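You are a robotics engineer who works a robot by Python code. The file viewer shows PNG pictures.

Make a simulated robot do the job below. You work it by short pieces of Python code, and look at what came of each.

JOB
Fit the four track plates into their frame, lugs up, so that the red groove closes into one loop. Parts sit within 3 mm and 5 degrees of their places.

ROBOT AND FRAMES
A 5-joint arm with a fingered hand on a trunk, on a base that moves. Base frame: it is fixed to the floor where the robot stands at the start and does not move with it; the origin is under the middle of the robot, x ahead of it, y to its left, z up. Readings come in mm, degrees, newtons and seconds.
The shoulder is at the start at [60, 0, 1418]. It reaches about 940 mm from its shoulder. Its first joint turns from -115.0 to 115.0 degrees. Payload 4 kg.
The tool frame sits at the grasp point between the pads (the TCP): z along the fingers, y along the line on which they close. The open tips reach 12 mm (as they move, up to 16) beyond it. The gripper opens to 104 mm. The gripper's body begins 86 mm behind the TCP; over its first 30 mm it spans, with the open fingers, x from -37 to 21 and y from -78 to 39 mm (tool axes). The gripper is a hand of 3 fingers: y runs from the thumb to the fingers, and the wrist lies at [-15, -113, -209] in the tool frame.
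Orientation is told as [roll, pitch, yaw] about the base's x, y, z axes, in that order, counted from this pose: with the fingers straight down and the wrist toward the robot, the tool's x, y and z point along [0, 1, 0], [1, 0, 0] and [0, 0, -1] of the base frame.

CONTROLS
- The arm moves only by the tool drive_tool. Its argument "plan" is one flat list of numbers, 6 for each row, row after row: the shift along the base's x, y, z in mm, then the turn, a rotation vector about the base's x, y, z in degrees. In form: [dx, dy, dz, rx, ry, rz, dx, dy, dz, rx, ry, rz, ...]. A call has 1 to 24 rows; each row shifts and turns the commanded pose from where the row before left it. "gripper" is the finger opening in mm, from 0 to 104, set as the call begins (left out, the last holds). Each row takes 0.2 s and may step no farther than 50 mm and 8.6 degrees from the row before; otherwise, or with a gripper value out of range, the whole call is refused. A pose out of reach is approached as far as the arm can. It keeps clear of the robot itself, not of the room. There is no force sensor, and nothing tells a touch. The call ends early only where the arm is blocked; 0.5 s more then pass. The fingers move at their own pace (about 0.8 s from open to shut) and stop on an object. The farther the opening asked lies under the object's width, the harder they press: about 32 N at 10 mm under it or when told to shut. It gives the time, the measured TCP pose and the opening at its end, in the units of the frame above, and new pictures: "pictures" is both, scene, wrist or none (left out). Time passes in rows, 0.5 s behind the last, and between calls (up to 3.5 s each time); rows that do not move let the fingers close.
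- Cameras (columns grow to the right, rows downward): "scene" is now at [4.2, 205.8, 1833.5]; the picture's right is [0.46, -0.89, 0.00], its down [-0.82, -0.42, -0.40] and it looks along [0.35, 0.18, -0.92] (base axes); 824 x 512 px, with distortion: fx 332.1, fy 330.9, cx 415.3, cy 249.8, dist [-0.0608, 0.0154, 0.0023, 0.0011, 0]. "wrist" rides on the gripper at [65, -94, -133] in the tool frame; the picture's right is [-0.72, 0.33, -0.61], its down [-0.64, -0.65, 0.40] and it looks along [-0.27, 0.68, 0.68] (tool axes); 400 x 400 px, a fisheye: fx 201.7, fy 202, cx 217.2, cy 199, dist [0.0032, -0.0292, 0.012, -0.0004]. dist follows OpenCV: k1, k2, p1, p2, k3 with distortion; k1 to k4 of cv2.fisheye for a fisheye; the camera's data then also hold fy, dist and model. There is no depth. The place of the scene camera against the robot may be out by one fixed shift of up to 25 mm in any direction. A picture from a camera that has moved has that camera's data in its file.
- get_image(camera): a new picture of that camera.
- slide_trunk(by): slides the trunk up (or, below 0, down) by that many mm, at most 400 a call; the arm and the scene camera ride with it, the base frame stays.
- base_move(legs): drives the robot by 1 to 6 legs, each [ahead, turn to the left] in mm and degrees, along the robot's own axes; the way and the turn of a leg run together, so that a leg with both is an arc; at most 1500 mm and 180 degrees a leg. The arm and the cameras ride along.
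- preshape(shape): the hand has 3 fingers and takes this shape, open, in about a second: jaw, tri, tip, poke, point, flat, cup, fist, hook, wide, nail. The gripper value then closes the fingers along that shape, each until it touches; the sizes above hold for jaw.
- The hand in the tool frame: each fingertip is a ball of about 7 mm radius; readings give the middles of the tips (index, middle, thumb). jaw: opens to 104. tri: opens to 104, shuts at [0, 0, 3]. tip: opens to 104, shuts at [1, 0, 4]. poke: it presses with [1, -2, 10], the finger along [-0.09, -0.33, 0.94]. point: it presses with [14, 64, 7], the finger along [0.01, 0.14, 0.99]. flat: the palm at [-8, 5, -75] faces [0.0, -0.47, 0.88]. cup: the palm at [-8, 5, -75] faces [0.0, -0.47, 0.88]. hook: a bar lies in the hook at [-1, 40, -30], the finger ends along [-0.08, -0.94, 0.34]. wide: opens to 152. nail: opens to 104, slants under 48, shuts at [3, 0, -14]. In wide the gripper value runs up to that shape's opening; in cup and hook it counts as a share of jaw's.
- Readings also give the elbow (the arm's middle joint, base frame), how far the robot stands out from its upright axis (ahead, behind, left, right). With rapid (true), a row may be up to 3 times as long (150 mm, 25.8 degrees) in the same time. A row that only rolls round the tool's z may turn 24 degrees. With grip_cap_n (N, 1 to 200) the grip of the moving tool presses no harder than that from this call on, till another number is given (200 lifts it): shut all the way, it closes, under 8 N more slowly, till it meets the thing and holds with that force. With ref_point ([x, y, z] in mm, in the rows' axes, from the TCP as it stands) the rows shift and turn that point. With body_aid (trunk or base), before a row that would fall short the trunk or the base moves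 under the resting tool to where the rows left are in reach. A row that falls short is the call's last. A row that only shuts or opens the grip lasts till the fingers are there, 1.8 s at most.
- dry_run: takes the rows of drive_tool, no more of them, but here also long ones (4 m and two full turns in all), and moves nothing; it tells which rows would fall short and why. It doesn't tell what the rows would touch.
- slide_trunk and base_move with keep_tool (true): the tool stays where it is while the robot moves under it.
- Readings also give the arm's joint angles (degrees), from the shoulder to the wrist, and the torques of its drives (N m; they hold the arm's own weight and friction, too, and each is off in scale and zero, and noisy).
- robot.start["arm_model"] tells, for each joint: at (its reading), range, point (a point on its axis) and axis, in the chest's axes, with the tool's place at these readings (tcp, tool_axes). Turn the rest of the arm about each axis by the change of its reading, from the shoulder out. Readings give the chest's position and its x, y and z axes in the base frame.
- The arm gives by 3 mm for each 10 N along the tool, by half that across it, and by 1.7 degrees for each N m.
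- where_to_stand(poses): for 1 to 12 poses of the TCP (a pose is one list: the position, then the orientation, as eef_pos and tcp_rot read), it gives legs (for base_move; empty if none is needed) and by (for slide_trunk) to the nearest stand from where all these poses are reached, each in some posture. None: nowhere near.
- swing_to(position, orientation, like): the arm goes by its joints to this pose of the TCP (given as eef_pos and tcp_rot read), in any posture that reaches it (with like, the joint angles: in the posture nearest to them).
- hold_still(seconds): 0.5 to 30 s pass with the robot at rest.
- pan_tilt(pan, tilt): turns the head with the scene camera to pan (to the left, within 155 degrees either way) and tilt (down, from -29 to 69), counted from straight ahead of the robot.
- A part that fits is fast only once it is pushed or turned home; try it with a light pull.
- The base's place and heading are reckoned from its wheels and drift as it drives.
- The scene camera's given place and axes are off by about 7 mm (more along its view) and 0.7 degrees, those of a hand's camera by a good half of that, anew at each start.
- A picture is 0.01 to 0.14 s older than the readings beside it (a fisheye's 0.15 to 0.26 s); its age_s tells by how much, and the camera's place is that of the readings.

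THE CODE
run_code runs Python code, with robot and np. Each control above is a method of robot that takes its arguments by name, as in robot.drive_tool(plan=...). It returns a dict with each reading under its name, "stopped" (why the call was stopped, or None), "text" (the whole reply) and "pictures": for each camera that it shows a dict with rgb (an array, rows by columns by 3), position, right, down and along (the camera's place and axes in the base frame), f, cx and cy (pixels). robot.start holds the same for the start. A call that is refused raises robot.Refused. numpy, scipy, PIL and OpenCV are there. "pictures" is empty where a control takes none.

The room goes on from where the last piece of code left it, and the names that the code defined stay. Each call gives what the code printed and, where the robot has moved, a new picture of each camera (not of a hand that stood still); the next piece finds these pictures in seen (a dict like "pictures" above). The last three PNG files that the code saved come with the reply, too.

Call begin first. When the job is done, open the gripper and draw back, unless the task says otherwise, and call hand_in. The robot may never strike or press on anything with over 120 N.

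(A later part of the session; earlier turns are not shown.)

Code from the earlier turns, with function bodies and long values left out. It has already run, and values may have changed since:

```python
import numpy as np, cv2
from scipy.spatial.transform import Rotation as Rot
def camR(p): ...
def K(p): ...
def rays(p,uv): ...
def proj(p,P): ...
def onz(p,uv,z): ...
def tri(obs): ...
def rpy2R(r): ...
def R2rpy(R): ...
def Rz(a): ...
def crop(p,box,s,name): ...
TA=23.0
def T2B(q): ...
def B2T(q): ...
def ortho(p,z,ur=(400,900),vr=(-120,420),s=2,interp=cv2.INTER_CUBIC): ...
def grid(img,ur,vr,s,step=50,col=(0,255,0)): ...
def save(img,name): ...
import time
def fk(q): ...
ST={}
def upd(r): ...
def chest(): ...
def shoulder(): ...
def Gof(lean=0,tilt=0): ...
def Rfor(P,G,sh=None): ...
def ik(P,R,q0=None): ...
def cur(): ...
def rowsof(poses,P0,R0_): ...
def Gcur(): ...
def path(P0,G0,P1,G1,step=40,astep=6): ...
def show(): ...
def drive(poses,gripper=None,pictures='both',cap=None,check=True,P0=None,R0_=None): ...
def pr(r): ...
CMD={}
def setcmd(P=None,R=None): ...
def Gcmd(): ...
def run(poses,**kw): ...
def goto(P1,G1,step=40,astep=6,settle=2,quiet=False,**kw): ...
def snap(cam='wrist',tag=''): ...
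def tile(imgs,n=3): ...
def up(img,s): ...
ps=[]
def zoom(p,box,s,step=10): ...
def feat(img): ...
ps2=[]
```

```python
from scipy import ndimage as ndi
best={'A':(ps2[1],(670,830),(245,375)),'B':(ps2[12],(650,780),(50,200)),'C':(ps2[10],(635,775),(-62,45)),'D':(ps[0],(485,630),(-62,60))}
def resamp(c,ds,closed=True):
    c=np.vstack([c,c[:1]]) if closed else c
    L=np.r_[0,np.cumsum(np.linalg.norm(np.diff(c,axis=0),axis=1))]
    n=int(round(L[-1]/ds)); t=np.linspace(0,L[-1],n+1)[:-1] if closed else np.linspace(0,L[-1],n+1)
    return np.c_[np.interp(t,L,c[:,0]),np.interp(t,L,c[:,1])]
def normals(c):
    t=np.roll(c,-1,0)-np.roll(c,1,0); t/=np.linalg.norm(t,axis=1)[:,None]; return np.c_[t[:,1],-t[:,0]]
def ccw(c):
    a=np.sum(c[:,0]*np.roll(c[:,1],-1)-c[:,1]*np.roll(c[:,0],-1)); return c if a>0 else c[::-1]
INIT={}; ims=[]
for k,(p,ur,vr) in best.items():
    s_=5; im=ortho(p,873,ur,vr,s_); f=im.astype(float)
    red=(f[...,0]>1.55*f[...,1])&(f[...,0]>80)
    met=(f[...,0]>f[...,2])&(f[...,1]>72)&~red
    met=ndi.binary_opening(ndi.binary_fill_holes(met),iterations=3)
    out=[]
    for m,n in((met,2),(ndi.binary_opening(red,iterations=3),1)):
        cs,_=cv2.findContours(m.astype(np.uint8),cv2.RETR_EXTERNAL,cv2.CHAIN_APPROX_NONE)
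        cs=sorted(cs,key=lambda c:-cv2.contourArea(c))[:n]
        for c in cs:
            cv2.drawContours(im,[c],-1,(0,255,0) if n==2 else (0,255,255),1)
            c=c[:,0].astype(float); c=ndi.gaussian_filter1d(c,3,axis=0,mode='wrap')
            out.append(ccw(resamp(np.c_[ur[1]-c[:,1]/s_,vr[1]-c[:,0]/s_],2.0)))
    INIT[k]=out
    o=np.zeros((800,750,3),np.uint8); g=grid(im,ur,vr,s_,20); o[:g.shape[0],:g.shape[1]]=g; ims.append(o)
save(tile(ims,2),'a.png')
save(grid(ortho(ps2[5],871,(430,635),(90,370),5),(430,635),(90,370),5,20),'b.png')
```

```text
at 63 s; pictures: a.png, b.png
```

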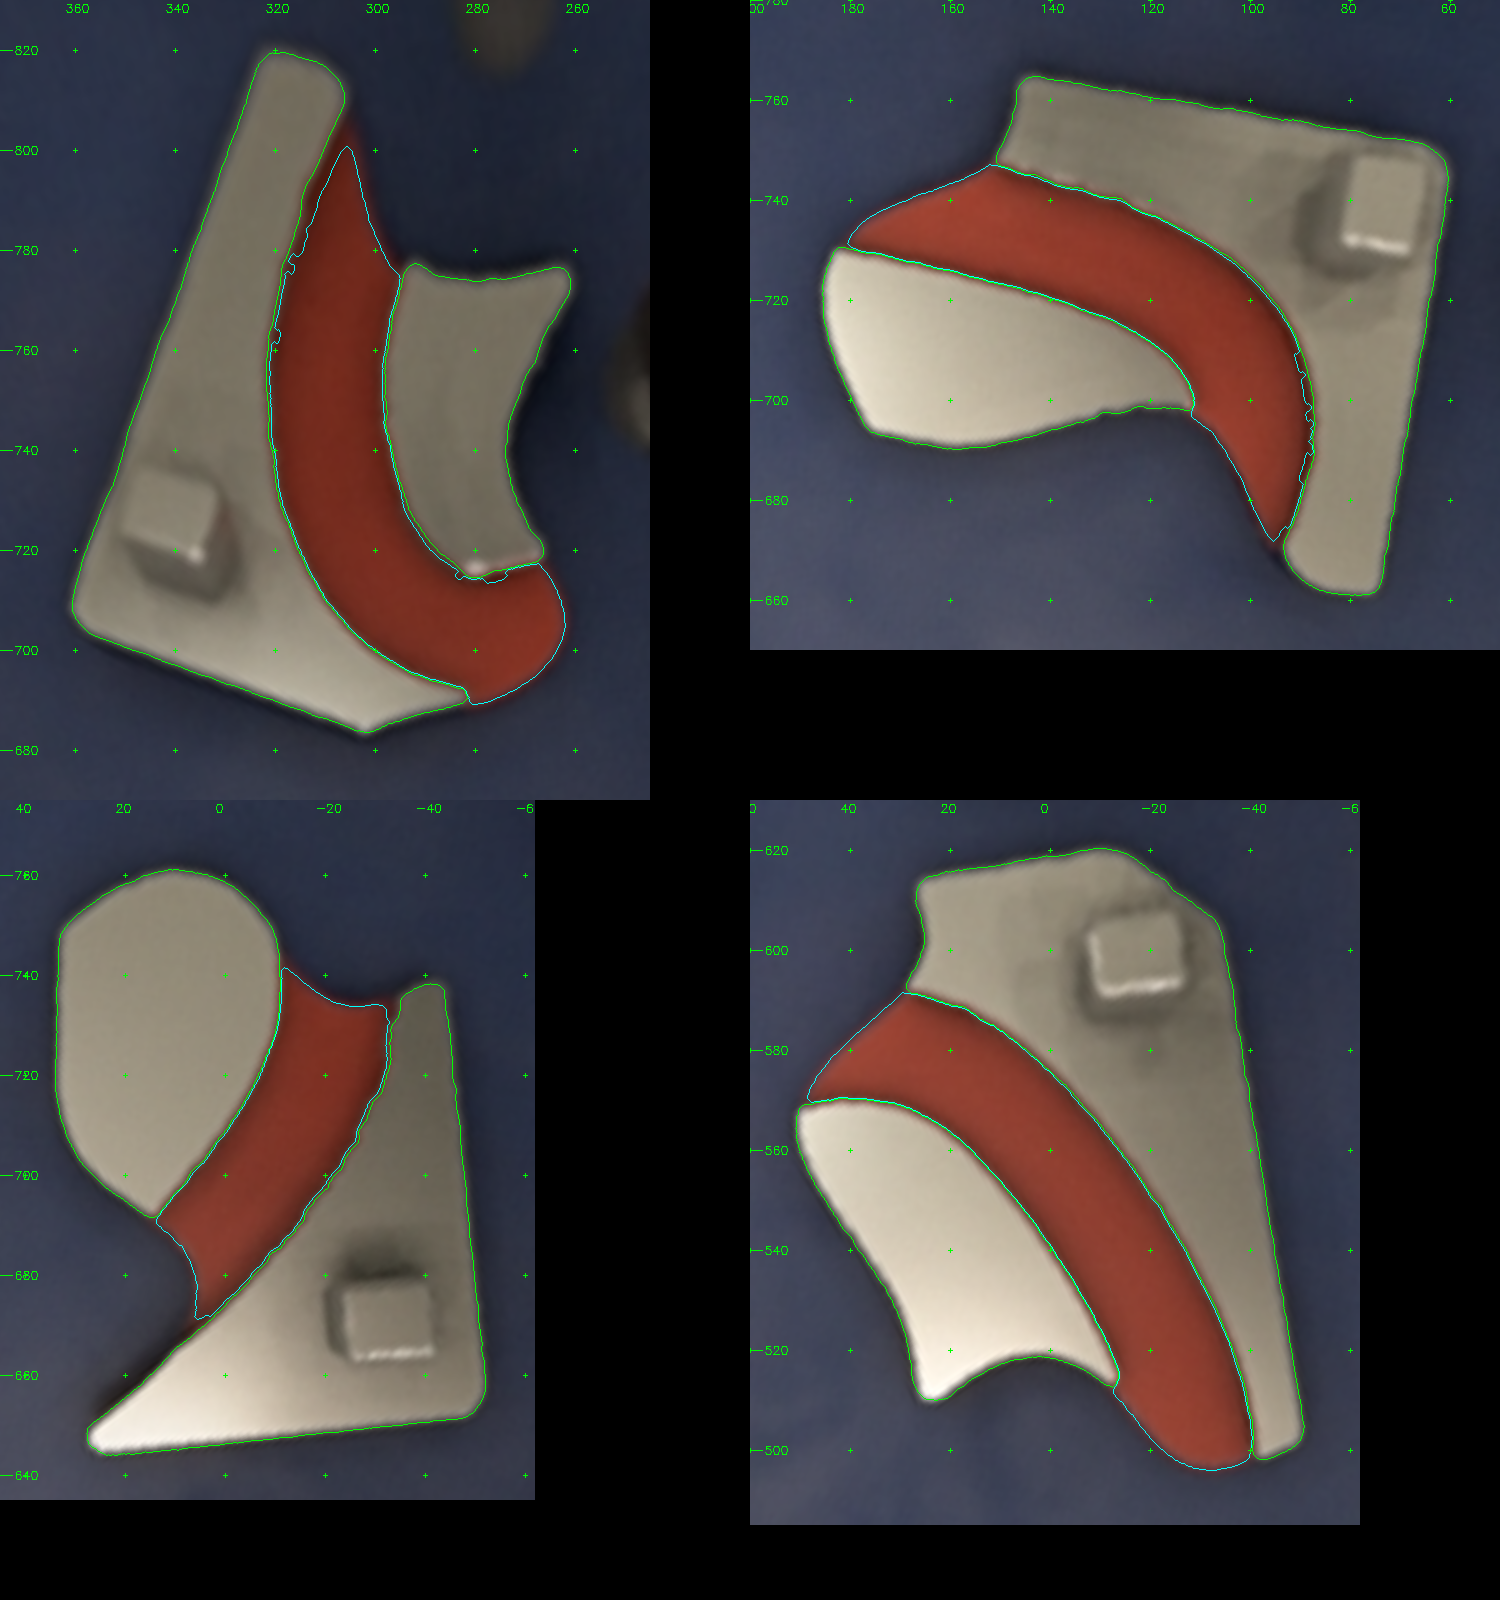

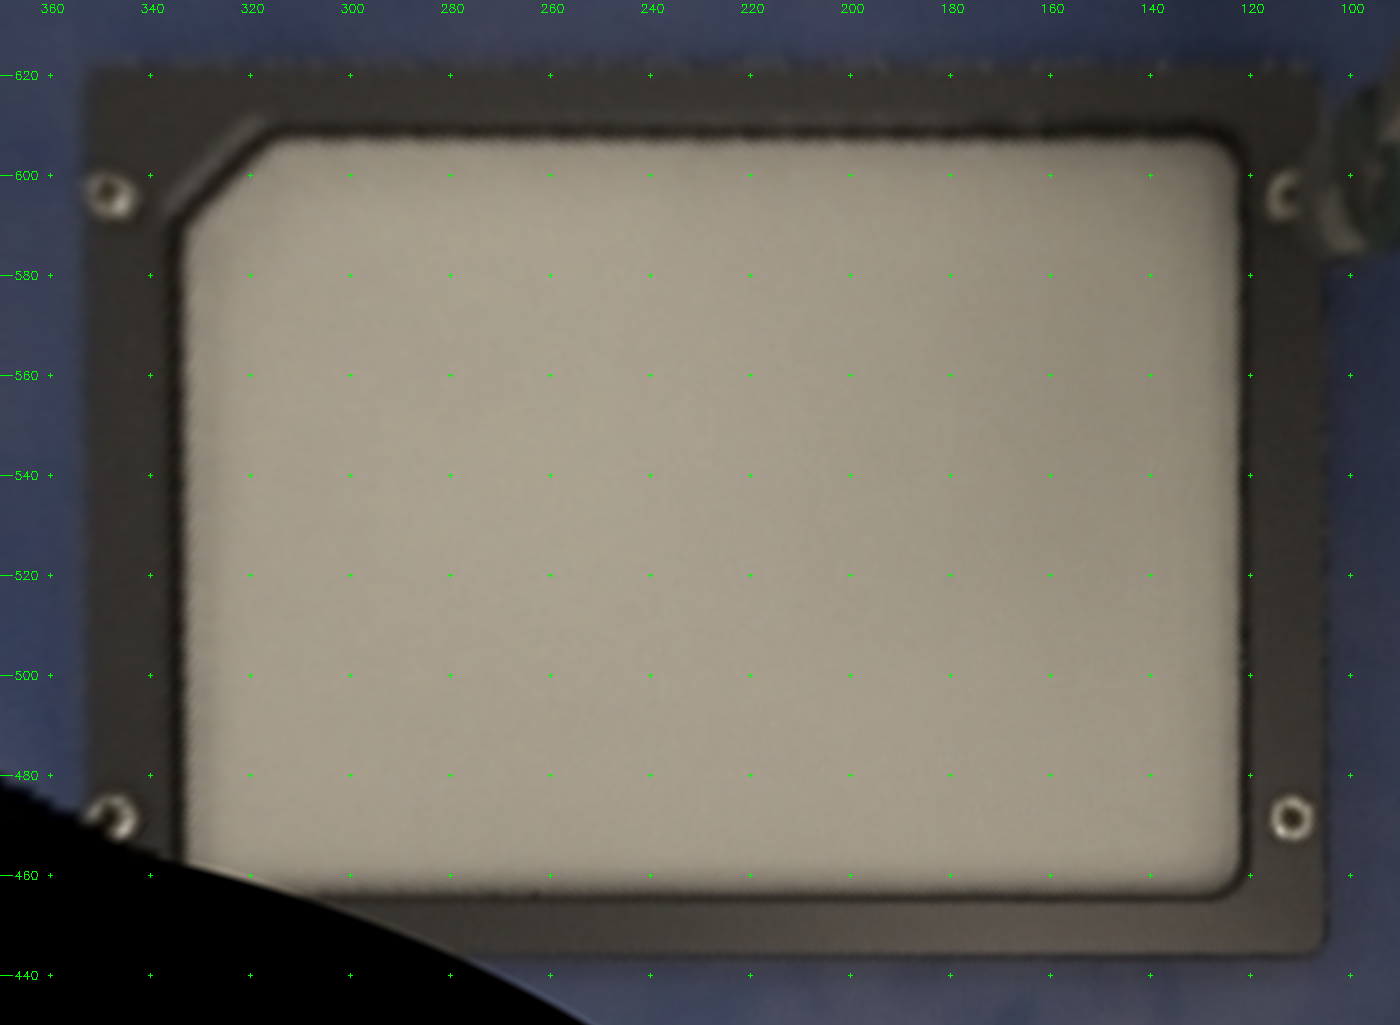

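```python
lib6=r'''
from scipy import ndimage as ndi
def cam0(p):
    return B2T(p['position']),Rz(-TA)@camR(p)
def pj(p,C,X):
    c=(X-C[0])@C[1]; k=p['dist']
    if p['model']=='fisheye':
        r=np.hypot(c[:,0],c[:,1]); t=np.arctan2(r,c[:,2]); t2=t*t
        s=t*(1+t2*(k[0]+t2*(k[1]+t2*(k[2]+t2*k[3]))))/np.maximum(r,1e-9)
        return np.c_[c[:,0]*s*p['f']+p['cx'],c[:,1]*s*p['fy']+p['cy']]
    z=np.maximum(c[:,2],1e-3); x=c[:,0]/z; y=c[:,1]/z; r2=x*x+y*y
    g=1+k[0]*r2+k[1]*r2**2+k[4]*r2**3
    return np.c_[(x*g+2*k[2]*x*y+k[3]*(r2+2*x*x))*p['f']+p['cx'],(y*g+k[2]*(r2+2*y*y)+2*k[3]*x*y)*p['fy']+p['cy']]
def pert(C,d): return C[0]+d[:3],Rot.from_rotvec(np.radians(d[3:6])).as_matrix()@C[1]
def withcam(p,C):
    q=dict(p); q['position']=T2B(C[0]); R=Rz(TA)@C[1]; q['right'],q['down'],q['along']=R.T; return q
def chan(p,name):
    key='ch_'+name
    if key not in p:
        f=p['rgb'].astype(np.float32)
        v={'G':f[...,1],'R':f[...,0],'RG':f[...,0]-f[...,1],'BR':f[...,2]-f[...,0],'L':f.mean(-1)}[name]
        p[key]=ndi.spline_filter(v,order=3)
    return p[key]
def validmask(p,hand=None):
    h,w=p['rgb'].shape[:2]; m=np.zeros((h,w),np.uint8)
    if p['model']=='fisheye':
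        cv2.circle(m,(217,199),213,1,-1)
        if hand is not None: cv2.fillPoly(m,[np.array(hand,np.int32)],0)
    else: m[:]=1
    m[:3]=0;m[-3:]=0;m[:,:3]=0;m[:,-3:]=0
    return m>0
HAND40=[(208,212),(235,183),(283,145),(400,160),(400,400),(365,360),(310,255),(250,291),(190,286),(184,255),(228,246),(232,228),(214,230)]
def measure(p,C,X,N,ch,rng=3.0,thr=8,mask=None):
    """edge where channel falls along +N. returns ok, measured px, unit normal in picture, strength"""
    a=pj(p,C,X); T=np.cross(np.array([0,0,1.]),N)
    t=pj(p,C,X+0.5*T)-a; t/=np.linalg.norm(t,axis=1)[:,None]+1e-12
    n=np.c_[t[:,1],-t[:,0]]; n*=np.sign(np.sum(n*(pj(p,C,X+0.5*N)-a),1))[:,None]
    ss=np.arange(-rng-0.75,rng+0.76,0.25)
    pr=0
    for o in(-0.7,0,0.7):
        q=a[:,None]+ss[None,:,None]*n[:,None]+o*t[:,None]
        pr=pr+ndi.map_coordinates(chan(p,ch),[q[...,1],q[...,0]],order=3,prefilter=False,mode='nearest')/3
    g=pr[:,:-4]-pr[:,4:]; sg=ss[2:-2]
    i=np.argmax(g*(1-0.25*(sg/rng)**2),1); r=np.arange(len(a)); ic=np.clip(i,1,len(sg)-2)
    for _ in range(2):
        ic=np.clip(ic+(g[r,ic+1]>g[r,ic]).astype(int)-(g[r,ic-1]>g[r,ic]).astype(int),1,len(sg)-2)
    g0,g1,g2=g[r,ic-1],g[r,ic],g[r,ic+1]
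    off=sg[ic]+0.25*np.clip(0.5*(g0-g2)/np.minimum(g0-2*g1+g2,-1e-6),-1,1)
    ok=(g1>=g0)&(g1>=g2)&(g1>thr)
    if mask is None: mask=p['mask']
    h,w=mask.shape; ai=np.round(a).astype(int); ins=(ai[:,0]>=0)&(ai[:,0]<w)&(ai[:,1]>=0)&(ai[:,1]<h)
    ok&=ins; ok[ins]&=mask[ai[ins,1],ai[ins,0]]
    return ok,a+off[:,None]*n,n,g1
def R2(a): a=np.radians(a); return np.array([[np.cos(a),-np.sin(a)],[np.sin(a),np.cos(a)]])
def ring(p,C,X,mask=None,rad=3.2):
    """centre of a screw head near X: picture point or None"""
    a=pj(p,C,X[None])[0]; mask=p['mask'] if mask is None else mask; h,w=mask.shape
    if not(6<a[0]<w-6 and 6<a[1]<h-6) or not mask[int(a[1])-4:int(a[1])+5,int(a[0])-4:int(a[0])+5].all(): return None
    th=np.linspace(0,2*np.pi,16,endpoint=False); cir=np.c_[np.cos(th),np.sin(th),0*th]
    o1=pj(p,C,X+rad*cir)-a; o2=pj(p,C,X+2*rad*cir)-a; o0=pj(p,C,X+0.25*rad*cir)-a
    if np.linalg.norm(o1,axis=1).min()<1.3: return None
    g=np.arange(-4,4.01,0.2); gx,gy=np.meshgrid(g,g); c=np.c_[gx.ravel(),gy.ravel()]+a
    def sm(o):
        q=c[:,None]+o[None]; return np.log(np.maximum(ndi.map_coordinates(chan(p,'R'),[q[...,1],q[...,0]],order=3,prefilter=False,mode='nearest'),1)+20).mean(1)
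    sc=sm(o1)-0.5*sm(o2)-0.5*sm(o0); i=np.argmax(sc)
    return c[i] if sc[i]>0.15 and np.abs(c[i]-a).max()<3.9 else None
'''
open('lib.py','a').write(lib6); exec(lib6)
from scipy.spatial import cKDTree
IM=ps+ps2
for p in IM: p['mask']=validmask(p,HAND40)
# plate points
LUG0={'A':(723,337),'B':(737,79),'C':(671,-29),'D':(595,-15)}
PP=[];PN=[];PK=[];PC=[];PT=[]
cid=0
for k in 'ABCD':
    mt=cKDTree(np.vstack(INIT[k][:2])); rt=cKDTree(INIT[k][2])
    for j,c in enumerate(INIT[k]):
        n=normals(c)
        if j==2: keep=mt.query(c)[0]>3.5; ty=np.full(len(c),2)
        else: keep=np.ones(len(c),bool); ty=(rt.query(c)[0]<2.5).astype(int)
        PP.append(c[keep]);PN.append(n[keep]);PK+= [k]*keep.sum();PC+=[cid]*keep.sum();PT+=list(ty[keep]);cid+=1
PP=np.vstack(PP);PN=np.vstack(PN);PK=np.array(PK);PC=np.array(PC);PT=np.array(PT); print(len(PP))
# globals
gn=['zt','zg','fu','fv','fa','hb','ha','zf','zr','ob','oa','z0','sb','sa','zs','ch']
g=dict(zt=873,zg=870,fu=532,fv=228,fa=0,hb=76,ha=106,zf=868,zr=872,ob=89,oa=124,z0=864,sb=62,sa=118,zs=873,ch=18)
def framepts(g,C):
    out=[]
    for inner in(1,0):
        b,a=(g['hb'],g['ha']) if inner else (g['ob'],g['oa'])
        P=[];N=[]
        tv=np.arange(-96,97,4.);tu=np.arange(-66,67,4.)
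        for sgn in(1,-1):
            t=tv[tv<82] if(sgn==1 and inner) else tv
            if not inner and sgn==-1: t=t[np.abs(t)>50]
            P.append(np.c_[np.full(len(t),sgn*b),t]);N.append(np.tile([sgn,0],(len(t),1)))
            t=tu[tu<52] if(sgn==1 and inner) else tu
            P.append(np.c_[t,np.full(len(t),sgn*a)]);N.append(np.tile([0,sgn],(len(t),1)))
        if inner:
            t=np.linspace(0.25,0.75,4); P.append(np.c_[b-g['ch']*t,a-g['ch']*(1-t)]);N.append(np.tile([.7071,.7071],(4,1)))
        P=np.vstack(P)@R2(g['fa']).T+[g['fu'],g['fv']];N=np.vstack(N)@R2(g['fa']).T
        facing=np.sum((C[0][:2]-P)*N,1)>0   # camera is on the outer side
        z=np.where(facing,g['zr'],g['zf']) if inner else np.where(facing,g['z0'],g['zr'])
        out.append((np.c_[P,z],np.c_[N,0*z]*(1 if inner else -1)))
    return out
def screws(g):
    P=np.array([[1,1],[1,-1],[-1,-1],[-1,1]])*[g['sb'],g['sa']]
    return np.c_[P@R2(g['fa']).T+[g['fu'],g['fv']],np.full(4,g['zs'])]
def platepts(g,d): return np.c_[PP+d[:,None]*PN,np.where(PT==2,g['zg'],g['zt'])]
PN3=np.c_[PN,np.zeros(len(PN))]
def lugmask(p,C):
    m=p['mask'].astype(np.uint8)
    for k,c in LUG0.items():
        X=np.array([[c[0]+a,c[1]+b,z] for a in(-11,11) for b in(-11,11) for z in(873,896)],float)
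        cv2.fillConvexPoly(m,cv2.convexHull(pj(p,C,X).astype(np.int32)),0)
    return m>0
def meas_all(p,C,g,d,rng):
    m=lugmask(p,C); X=platepts(g,d)
    o1=measure(p,C,X,PN3,'G',rng,12,m); o2=measure(p,C,X,PN3,'R',rng,12,m)
    sel=PT==2; ok=np.where(sel,o2[0],o1[0]); mm=np.where(sel[:,None],o2[1],o1[1]); n=o1[2]
    v=C[0]-X; el=v[:,2]/np.linalg.norm(v,axis=1); ok&=el>0.55
    # bevel glints spoil edges that face the camera at a slant
    w=np.where((np.sum(v*PN3,1)/np.linalg.norm(v,axis=1)>0.35)&(PT<2),0.4,1.0)
    (Xi,Ni),(Xo,No)=framepts(g,C)
    a=measure(p,C,Xi,Ni,'G',rng,15,m); b=measure(p,C,Xo,No,'BR',rng,3,m)
    sc=[ring(p,C,x,m) for x in screws(g)]
    oks=np.repeat([x is not None for x in sc],2); ms=np.repeat([x if x is not None else [0,0] for x in sc],2,0)
    return np.r_[ok,a[0],b[0],oks],np.vstack([mm,a[1],b[1],ms]),np.vstack([n,a[2],b[2],np.tile(np.eye(2),(4,1))]),np.r_[w,np.ones(len(Xi)),np.full(len(Xo),0.4),np.full(8,2.)]
def allpts(g,d,C):
    f=framepts(g,C); return np.vstack([platepts(g,d),f[0][0],f[1][0],np.repeat(screws(g),2,0)])
# priors from the robot: mean of reading and command
def prior(p):
    C=cam0(p); Pm=B2T(p['st']['eef_pos']); Rm=Rz(-TA)@rpy2R(p['st']['tcp_rot'])
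    return C,Pm,Rm
he=[]
for p in IM:
    C,Pm,Rm=prior(p); he.append(np.r_[Rm.T@(C[0]-Pm),Rot.from_matrix(Rm.T@C[1]).as_rotvec()])
he=np.array(he); print(he.mean(0),he.std(0))
HE0=(np.median(he[:,:3],0),Rot.from_rotvec(np.median(he[:,3:],0)).as_matrix())
CS=[cam0(p) for p in IM]; d=np.zeros(len(PP)); hed=np.zeros(6)
def camfrom(Pm,Rm,hed):
    H=pert(HE0,hed); return Pm+Rm@H[0],Rm@H[1]
def ba(rng,freeshape=True,sig=0.3):
    global CS,d,hed,g
    nI=len(IM); ng=len(gn); nP=len(PP); n=6*nI+6+ng+nP; H=np.zeros((n,n)); b=np.zeros(n); st=[]
    for i,p in enumerate(IM):
        C=CS[i]; ok,m,nn,w=meas_all(p,C,g,d,rng); idx=np.where(ok)[0]
        X=allpts(g,d,C)
        f=lambda C_,X_: np.sum((pj(p,C_,X_[idx])-m[idx])*nn[idx],1)
        r=f(C,X); J=np.zeros((len(idx),n))
        for j in range(6): e=np.zeros(6);e[j]=1e-2; J[:,6*i+j]=(f(pert(C,e),X)-r)/1e-2
        for j,k in enumerate(gn): g2=dict(g); g2[k]+=1e-2; J[:,6*nI+6+j]=(f(C,allpts(g2,d,C))-r)/1e-2
        dd=(f(C,allpts(g,d+1e-2,C))-r)/1e-2; s_=np.where(idx<nP)[0]; J[s_,6*nI+6+ng+idx[s_]]=dd[s_]
        ww=w[idx]**2/(1+(r/sig)**2)/0.6**2
        H+=J.T@(J*ww[:,None]); b+=J.T@(ww*r); st.append(np.median(np.abs(r)))
        _,Pm,Rm=prior(p); Pm=0.5*(Pm+B2T(p['cmd'][0])); Rm=Rot.from_matrix([Rm,Rz(-TA)@p['cmd'][1]]).mean().as_matrix()
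        def pf(e,h):
            A=pert(C,e); B=camfrom(Pm,Rm,hed+h); return np.r_[(A[0]-B[0])/1.2,np.degrees(Rot.from_matrix(A[1]@B[1].T).as_rotvec())/0.15]
        z6=np.zeros(6); r=pf(z6,z6); J=np.zeros((6,n))
        for j in range(6):
            e=np.zeros(6);e[j]=1e-3; J[:,6*i+j]=(pf(e,z6)-r)/1e-3; J[:,6*nI+j]=(pf(z6,e)-r)/1e-3
        H+=J.T@J; b+=J.T@r
    for j in range(6):
        w=1/(2.5 if j<3 else 0.3)**2; H[6*nI+j,6*nI+j]+=w; b[6*nI+j]+=w*hed[j]
    o=6*nI+6
    for j in range(ng): H[o+j,o+j]+=0.05
    o+=ng; wd=1/0.8**2 if freeshape else 1e3
    for j in range(nP):
        H[o+j,o+j]+=wd*0.1; b[o+j]+=wd*0.1*d[j]
        if j+1<nP and PC[j]==PC[j+1] and np.linalg.norm(PP[j]-PP[j+1])<3:
            w=2.; H[o+j,o+j]+=w;H[o+j+1,o+j+1]+=w;H[o+j,o+j+1]-=w;H[o+j+1,o+j]-=w; b[o+j]+=w*(d[j]-d[j+1]); b[o+j+1]-=w*(d[j]-d[j+1])
    x=-np.linalg.solve(H,b)
    CS=[pert(CS[i],x[6*i:6*i+6]) for i in range(nI)]; hed=hed+x[6*nI:6*nI+6]
    for j,k in enumerate(gn): g[k]+=x[6*nI+6+j]
    d=d+x[o:]
    return np.array(st)
t0=time.time()
for rng,fs,sg in[(5,True,2),(4,True,1.5),(3,True,1),(2.5,True,0.6),(2,True,0.4),(2,True,0.3),(2,True,0.3),(2,True,0.3)]:
    st=ba(rng,fs,sg); print(st.mean().round(3),st.max().round(2),{k:round(float(v),2) for k,v in g.items()},hed)
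print(time.time()-t0)
```

```text
1132
[  64.44  -93.87 -132.82   -0.68    0.84    2.35] [0.9  1.   0.91 0.   0.   0.  ]
0.794 1.27 {'zt': 873.49, 'zg': 867.92, 'fu': 531.6, 'fv': 229.09, 'fa': -0.13, 'hb': 75.41, 'ha': 105.68, 'zf': 869.21, 'zr': 873.58, 'ob': 87.73, 'oa': 122.02, 'z0': 864.75, 'sb': 60.49, 'sa': 114.66, 'zs': 876.04, 'ch': 18.15} [-0.13  0.73  1.55  0.1  -0.17  0.12]
0.133 0.18 {'zt': 873.29, 'zg': 867.64, 'fu': 531.51, 'fv': 229.16, 'fa': -0.16, 'hb': 75.32, 'ha': 105.56, 'zf': 869.37, 'zr': 873.76, 'ob': 87.76, 'oa': 121.78, 'z0': 869.55, 'sb': 60.05, 'sa': 114.13, 'zs': 876.8, 'ch': 18.15} [-0.16  0.82  1.7   0.12 -0.16  0.12]
0.124 0.16 {'zt': 873.68, 'zg': 868.01, 'fu': 531.51, 'fv': 229.16, 'fa': -0.17, 'hb': 75.32, 'ha': 105.55, 'zf': 869.74, 'zr': 874.1, 'ob': 87.82, 'oa': 121.76, 'z0': 871.95, 'sb': 60.04, 'sa': 114.13, 'zs': 877.17, 'ch': 18.14} [-0.16  0.82  1.33  0.12 -0.16  0.12]
0.122 0.16 {'zt': 874.12, 'zg': 868.43, 'fu': 531.51, 'fv': 229.16, 'fa': -0.16, 'hb': 75.32, 'ha': 105.56, 'zf': 870.13, 'zr': 874.51, 'ob': 87.81, 'oa': 121.76, 'z0': 872.81, 'sb': 60.04, 'sa': 114.1, 'zs': 877.58, 'ch': 18.14} [-0.13  0.82  0.92  0.12 -0.17  0.12]
0.121 0.16 {'zt': 874.44, 'zg': 868.73, 'fu': 531.5, 'fv': 229.15, 'fa': -0.16, 'hb': 75.32, 'ha': 105.56, 'zf': 870.4, 'zr': 874.8, 'ob': 87.8, 'oa': 121.76, 'z0': 873.32, 'sb': 60.03, 'sa': 114.11, 'zs': 877.84, 'ch': 18.13} [-0.12  0.79  0.63  0.12 -0.17  0.12]
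0.119 0.16 {'zt': 874.67, 'zg': 868.94, 'fu': 531.49, 'fv': 229.15, 'fa': -0.16, 'hb': 75.32, 'ha': 105.55, 'zf': 870.59, 'zr': 875.0, 'ob': 87.79, 'oa': 121.75, 'z0': 873.63, 'sb': 60.04, 'sa': 114.13, 'zs': 878.01, 'ch': 18.13} [-0.09  0.77  0.43  0.11 -0.18  0.12]
0.118 0.16 {'zt': 874.81, 'zg': 869.08, 'fu': 531.49, 'fv': 229.14, 'fa': -0.16, 'hb': 75.32, 'ha': 105.56, 'zf': 870.72, 'zr': 875.14, 'ob': 87.78, 'oa': 121.75, 'z0': 873.85, 'sb': 60.03, 'sa': 114.11, 'zs': 878.15, 'ch': 18.13} [-0.09  0.76  0.29  0.11 -0.18  0.12]
0.118 0.16 {'zt': 874.91, 'zg': 869.17, 'fu': 531.49, 'fv': 229.15, 'fa': -0.16, 'hb': 75.32, 'ha': 105.55, 'zf': 870.81, 'zr': 875.24, 'ob': 87.78, 'oa': 121.75, 'z0': 873.97, 'sb': 60.04, 'sa': 114.12, 'zs': 878.22, 'ch': 18.13} [-0.09  0.76  0.2   0.11 -0.18  0.12]
28.245533227920532
at 63 s; pictures: none, as the robot has not moved
```

```python
import pickle
Q=PP+d[:,None]*PN
# straight outer sides: rough corner and far ends
sides={'A':((706,361),(818,324),(684,303)),'B':((750,59),(765,144),(663,74)),'C':((652,-52),(737,-44),(644,25)),'D':((623,-31),(502,-51),(615,25))}
MOD={}
corner={'D':(1,1),'C':(1,-1),'A':(-1,-1),'B':(-1,1)}
rough={'A':110,'B':189,'C':85,'D':81}
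for k in 'ABCD':
    q=Q[PK==k]; n=PN[PK==k]; ty=PT[PK==k]; pc=PC[PK==k]
    c,e1,e2=[np.array(x,float) for x in sides[k]]; L=[]
    for e in(e1,e2):
        t=(e-c)/np.linalg.norm(e-c); s_=(q-c)@t; off=(q-c)@np.array([t[1],-t[0]])
        sel=(np.abs(off)<2.5)&(s_>(24 if k=='D' else 9))&(s_<np.linalg.norm(e-c)-5)&(ty==0)
        pts=q[sel]; m=pts.mean(0); _,_,vt=np.linalg.svd(pts-m); t2=vt[0]*np.sign(vt[0]@t)
        L.append((m,t2,np.degrees(np.arctan2(t2[1],t2[0])),len(pts),np.std((pts-m)@vt[1])))
    rots=[((-l[2]-rough[k]+45)%90-45+rough[k]) for l in L]; w=np.array([l[3]**3 for l in L],float); rot=np.dot(rots,w)/w.sum()
    qq=q@R2(rot).T
    cu=[ (l[0]@R2(rot).T) for l in L]; tt=[l[1]@R2(rot).T for l in L]
    org=np.zeros(2)
    for c_,t_ in zip(cu,tt): j=0 if abs(t_[0])<0.5 else 1; org[j]=c_[j]
    print(k,'rot',np.round(rots,2),round(rot,2),[round(l[4],2) for l in L])
    MOD[k]=dict(P=qq-org,N=n@R2(rot).T,T=ty,C=pc,pose=np.r_[org@R2(-rot).T,-rot])
def drawasm(gap,name):
    s_=7; im=np.full((170*s_,230*s_,3),255,np.uint8)
    px=lambda P: np.c_[(115-P[:,1])*s_,(85-P[:,0])*s_]
    b,a,ch=g['hb'],g['ha'],g['ch']
    cv2.polylines(im,[(px(np.array([[b,-a],[b,a-ch],[b-ch,a],[-b,a],[-b,-a]]))*16).astype(np.int32)],True,(0,0,0),1,cv2.LINE_AA,4)
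    for k,col in zip('ABCD',[(0,0,255),(0,150,0),(200,0,200),(0,150,200)]):
        P=MOD[k]['P']+np.array(corner[k])*[b-gap,a-gap]
        for x,t in zip(px(P),MOD[k]['T']): cv2.circle(im,tuple((x*16).astype(int)),32,col if t!=1 else (255,120,120),-1,cv2.LINE_AA,4)
    save(im,name)
drawasm(1.0,'a.png')
for k in MOD: print(k,MOD[k]['pose'])
def orthoC(p,C,z,ur,vr,s): return ortho(withcam(p,C),z,ur,vr,s)
```

```text
A rot [109.32 109.57] 109.35 [np.float64(0.17), np.float64(0.05)]
B rot [189.96 190.09] 190.03 [np.float64(0.11), np.float64(0.05)]
C rot [84.57 84.94] 84.73 [np.float64(0.05), np.float64(0.04)]
D rot [81.05 80.79] 81.05 [np.float64(0.05), np.float64(0.04)]
A [ 705.55  362.49 -109.35]
B [ 749.72   59.69 -190.03]
C [651.83 -52.07 -84.73]
D [621.81 -31.73 -81.05]
at 63 s; pictures: a.png
```

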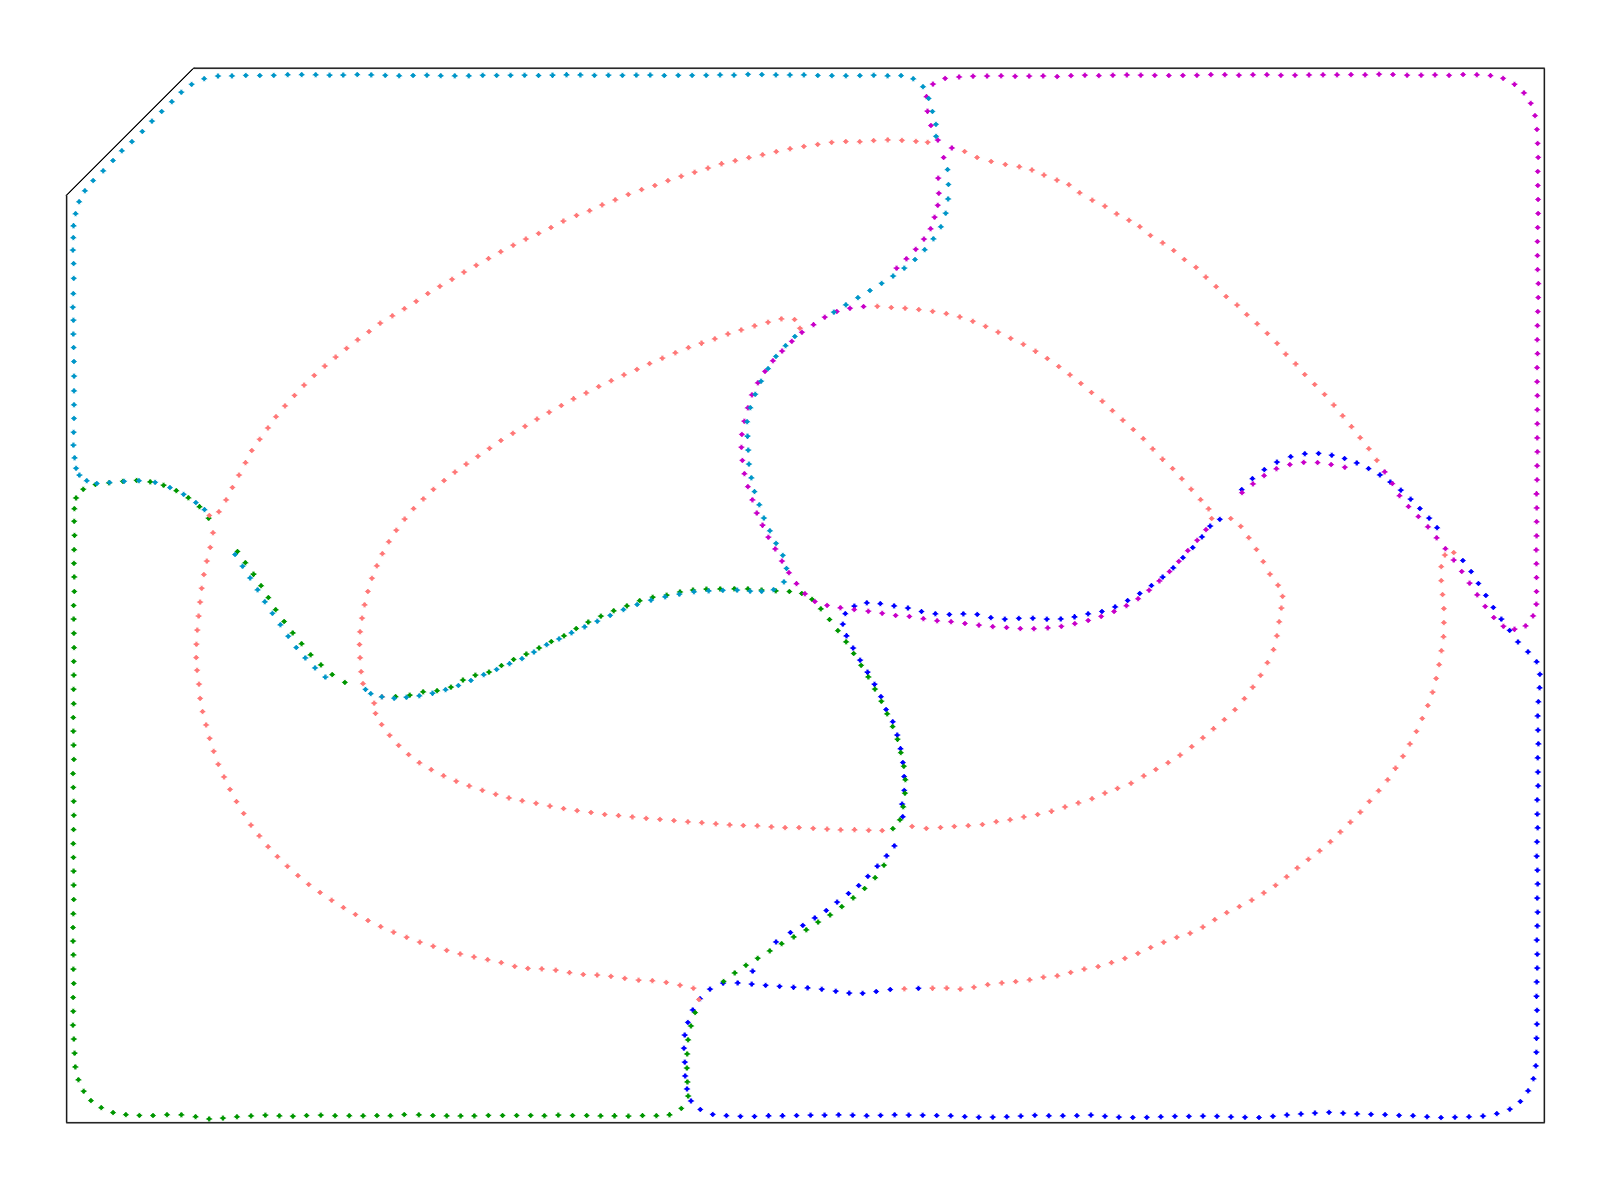

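```python
ims=[]
sel={'A':[6,7,19,18],'B':[18,16,2,1],'C':[16,15,14,1],'D':[0,14,15,13]}
for k in 'ABCD':
    c=LUG0[k]
    for i in sel[k]:
        ur=(c[0]-22,c[0]+22);vr=(c[1]-22,c[1]+22)
        im=orthoC(IM[i],CS[i],895,ur,vr,9); im=np.clip((im.astype(float)-60)*2,0,255).astype(np.uint8)
        ims.append(grid(im,ur,vr,9,10))
save(tile(ims,4),'a.png')
```

```text
at 63 s; pictures: a.png
```

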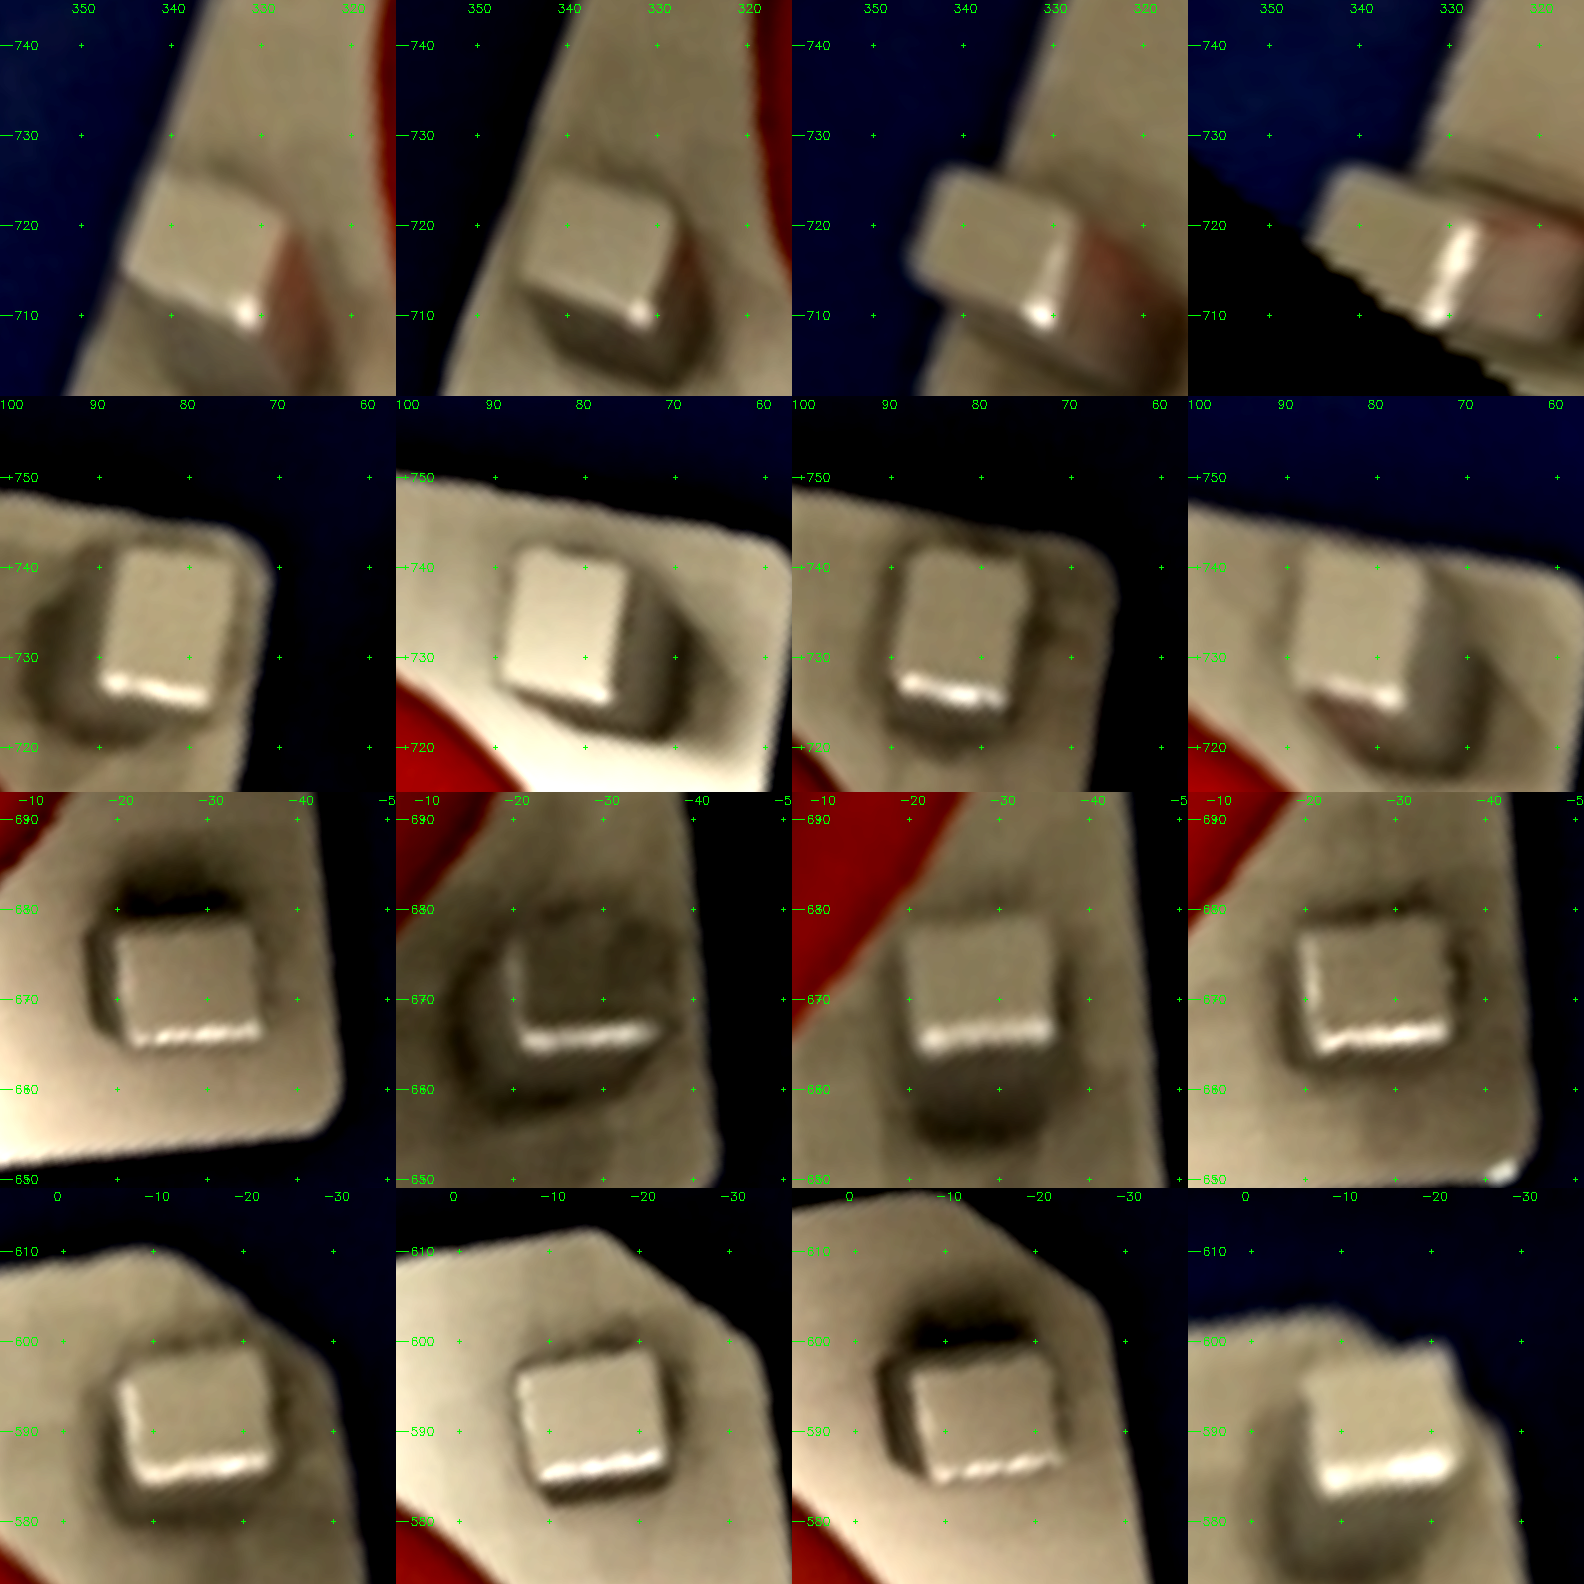

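```python
LUG={'A':(717.8,337.0),'B':(733.8,82.2),'C':(672.2,-27.8),'D':(592.0,-14.7)}
for k in 'ABCD':
    po=MOD[k]['pose']; MOD[k]['lug']=(np.array(LUG[k])-po[:2])@R2(po[2]); 
    P=MOD[k]['P'][MOD[k]['T']!=1]; print(k,'lug',MOD[k]['lug'],'mean',P.mean(0))
G0=dict(g)
pickle.dump((MOD,G0,hed,HE0),open('mod.pkl','wb'))
save(tile([grid(orthoC(IM[i],CS[i],866,(350,900),(-150,400),1.5),(350,900),(-150,400),1.5) for i in(12,16)],2),'a.png')
p=IM[16]; HE=pert(HE0,hed); print(HE[0],p['st']['fingertips'])
im=zoom(p,(170,180,270,310),8)
for ft in p['st']['fingertips']:
    ft=np.array(ft,float); v=ft-HE[0]; v/=np.linalg.norm(v); e1=np.cross(v,[0,0,1]); e1/=np.linalg.norm(e1); e2=np.cross(v,e1)
    th=np.linspace(0,6.28,30); X=ft+7*(np.cos(th)[:,None]*e1+np.sin(th)[:,None]*e2)
    cv2.polylines(im,[((pj(p,HE,X)-[170,180])*8).astype(np.int32)],True,(255,255,0))
save(im,'b.png')
```

```text
A lug [20. 20.] mean [36.24 58.38]
B lug [ 19.59 -19.4 ] mean [ 41.78 -50.17]
C lug [-22.3   22.51] mean [-40.11  49.93]
D lug [-21.46 -26.79] mean [-36.6  -59.97]
[  64.39  -92.97 -132.72] [[-0.4, 27.1, 4.8], [-9.0, -4.5, -47.0], [-0.3, -28.6, 3.0]]
at 63 s; pictures: a.png, b.png
```

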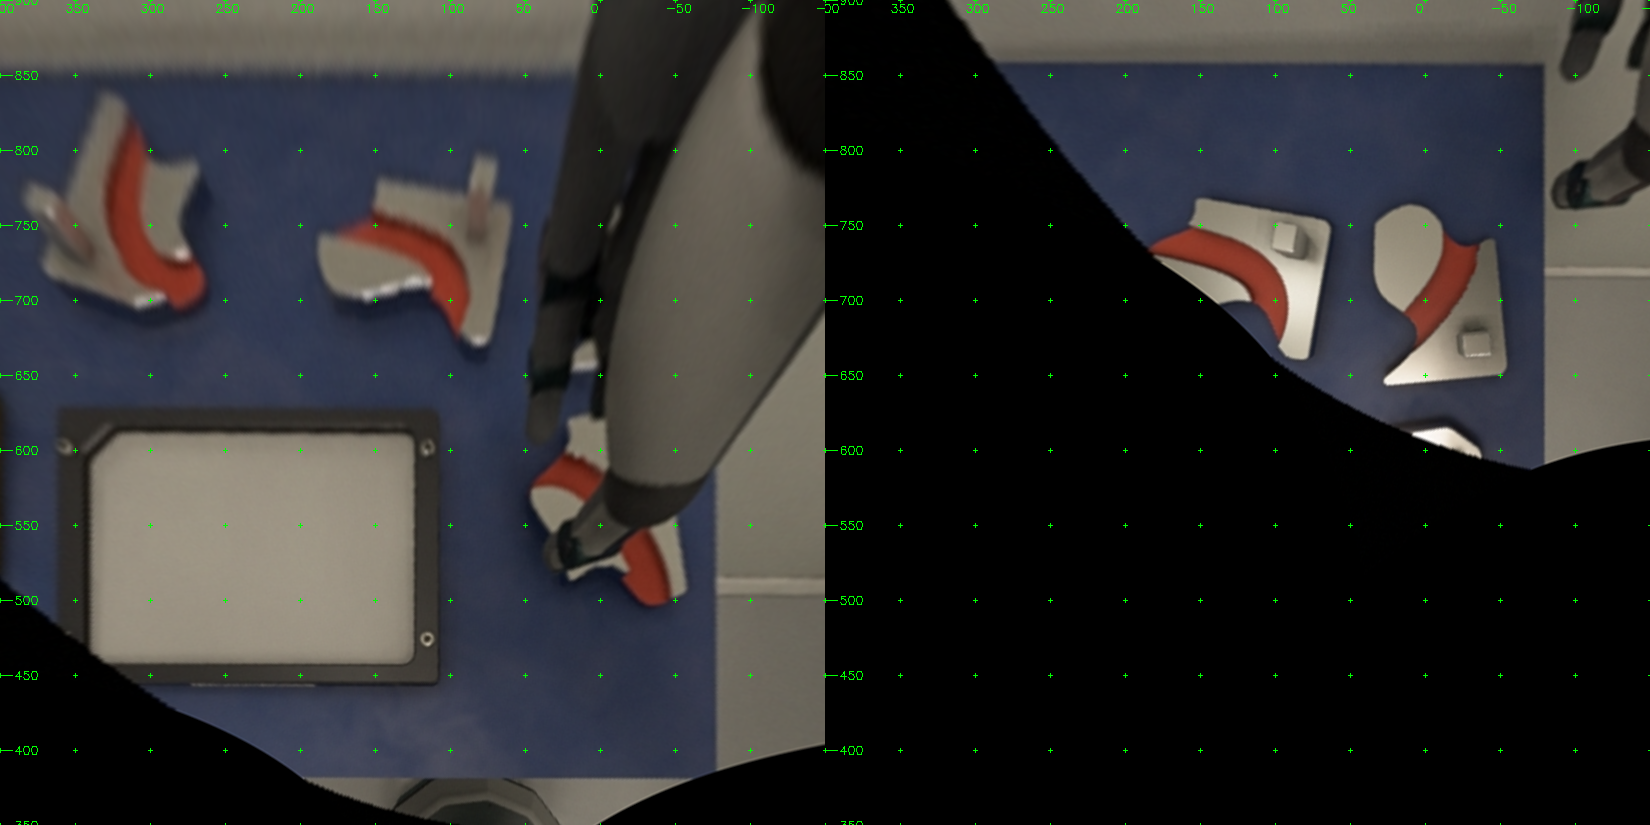

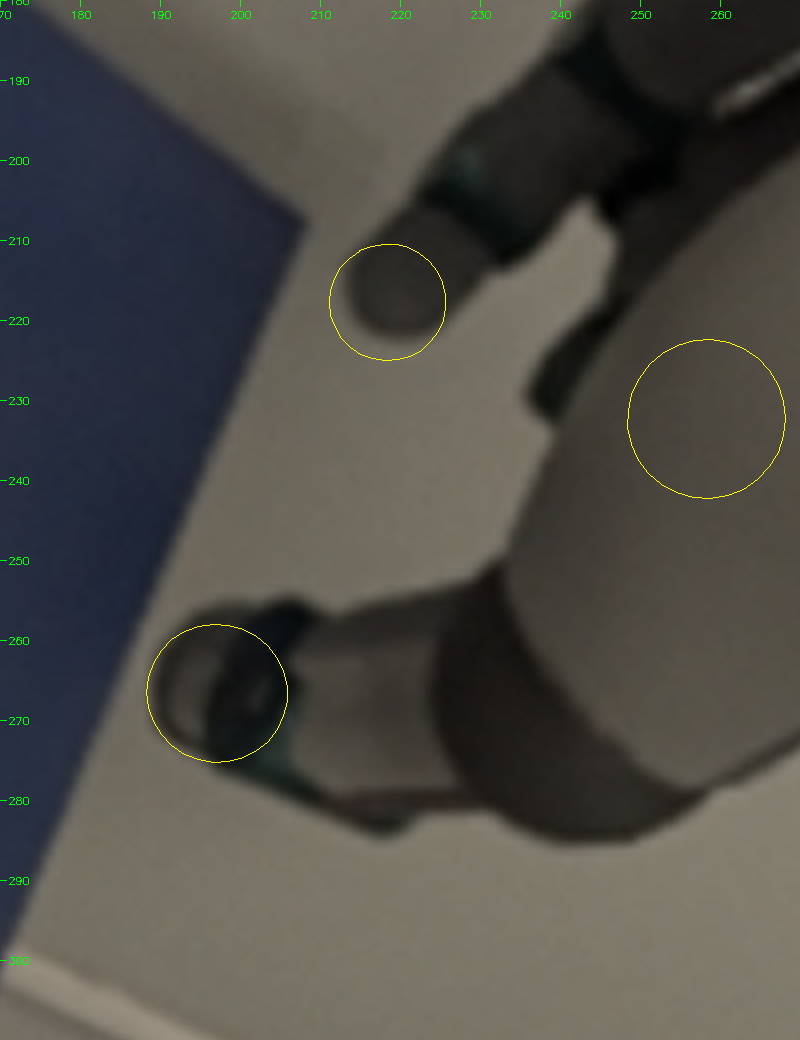

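```python
def basepose():
    x,y,h=ST['robot x, y, heading']; return np.r_[B2T([x,y,0])[:2],h-TA]
def bmove(legs):
    b0=np.array(ST['robot x, y, heading']); 
    r=upd(robot.base_move(legs=legs)); b1=np.array(ST['robot x, y, heading'])
    Rr=Rz(b1[2]-b0[2]); P=Rr@(CMD['P']-[b0[0],b0[1],0])+[b1[0],b1[1],0]
    print('base T',basepose(),'stopped',r['stopped'],'cmd-vs-read',P-cur()[0],'stands',ST['stands out'])
    P=0.5*(P+cur()[0]); R=Rr@CMD['R']; setcmd(P,R); setcmd(P,Rfor(P,Gcmd()))
    return r
goto(T2B([600,120,1000]),Gof(),pictures='none')
r=bmove([[0,-67]]); print(r['text'])
r=upd(robot.preshape(shape='tri'))
cal=[]
for gw in(104,70,40,14):
    run([(CMD['P'],CMD['R'])]*3,gripper=gw,pictures='none'); cal.append(snap()); print(ST['fingertips'],ST['grip_width'])
def drawtips(p,HE,box=(150,160,270,330),s_=5):
    im=zoom(p,box,s_)
    for ft in p['st']['fingertips']:
        ft=np.array(ft,float); v=ft-HE[0]; v/=np.linalg.norm(v); e1=np.cross(v,[0,0,1]); e1/=np.linalg.norm(e1); e2=np.cross(v,e1)
        th=np.linspace(0,6.28,30); X=ft+7*(np.cos(th)[:,None]*e1+np.sin(th)[:,None]*e2)
        for x in (pj(p,HE,X)-box[:2])*s_: cv2.circle(im,(int(x[0]),int(x[1])),1,(255,255,0),-1)
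    return im
save(np.clip(tile([drawtips(p,HE,(160,160,260,320),5) for p in cal],4)*1.6,0,255).astype(np.uint8),'a.png')
```

```text
t 64.3 T [597.65 120.13 995.6 ] yaz 13.30 rpy [0.0, -0.1, 36.3] grip 39.0 q [-36.2, 33.8, 112.5, -3.5, -0.1] stopped None
   err [-2.35  0.13 -4.4 ] [ 0.02 -0.1   0.09]
base T [ -0.1    2.32 -89.7 ] stopped None cmd-vs-read [3.42 2.69 3.6 ] stands [550.0, 286.0, 385.0, 326.0]
t: 67.5
eef_pos: [513.8, -328.9, 996.4]
tcp_rot: [0.0, 0.1, -30.7]
grip_width: 39.0
shape: tip
fingertips: [[-0.4, 27.1, 4.8], [-9.0, -4.5, -47.0], [-0.3, -28.6, 3.0]]
joint angles: [-36.3, 33.8, 0.0, 112.5, 0.0, -3.4, 0.0]
joint torques: [-0.76, -18.1, -0.19, -5.25, -0.02, -0.66, 0.09]
elbow: [214.4, -165.8, 1478.8]
trunk travel left (down, up): [-732.0, 258.0]
robot x, y, heading: [-1.0, 2.1, -66.7]
stands out: [550.0, 286.0, 385.0, 326.0]
chest position: [-0.5, -0.4, 1219.5]
chest axes: [[0.3917, -0.9201, -0.0002], [0.9201, 0.3917, -0.0001], [0.0002, -0.0001, 1.0]]
head pan, tilt: [23.1, 59.9]
[[8.1, 56.7, 3.5], [-9.5, 59.3, 3.2], [0.4, -59.2, 2.2]] 97.7
[[8.2, 43.8, 4.2], [-8.5, 42.2, 3.5], [-0.3, -42.4, 3.0]] 69.2
[[9.0, 27.5, 3.3], [-8.8, 26.9, 3.1], [0.0, -26.4, 4.0]] 39.4
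[[7.5, 12.9, 4.3], [-8.8, 13.6, 4.0], [0.7, -14.6, 2.8]] 12.1
at 73 s; pictures: scene, wrist, a.png
```

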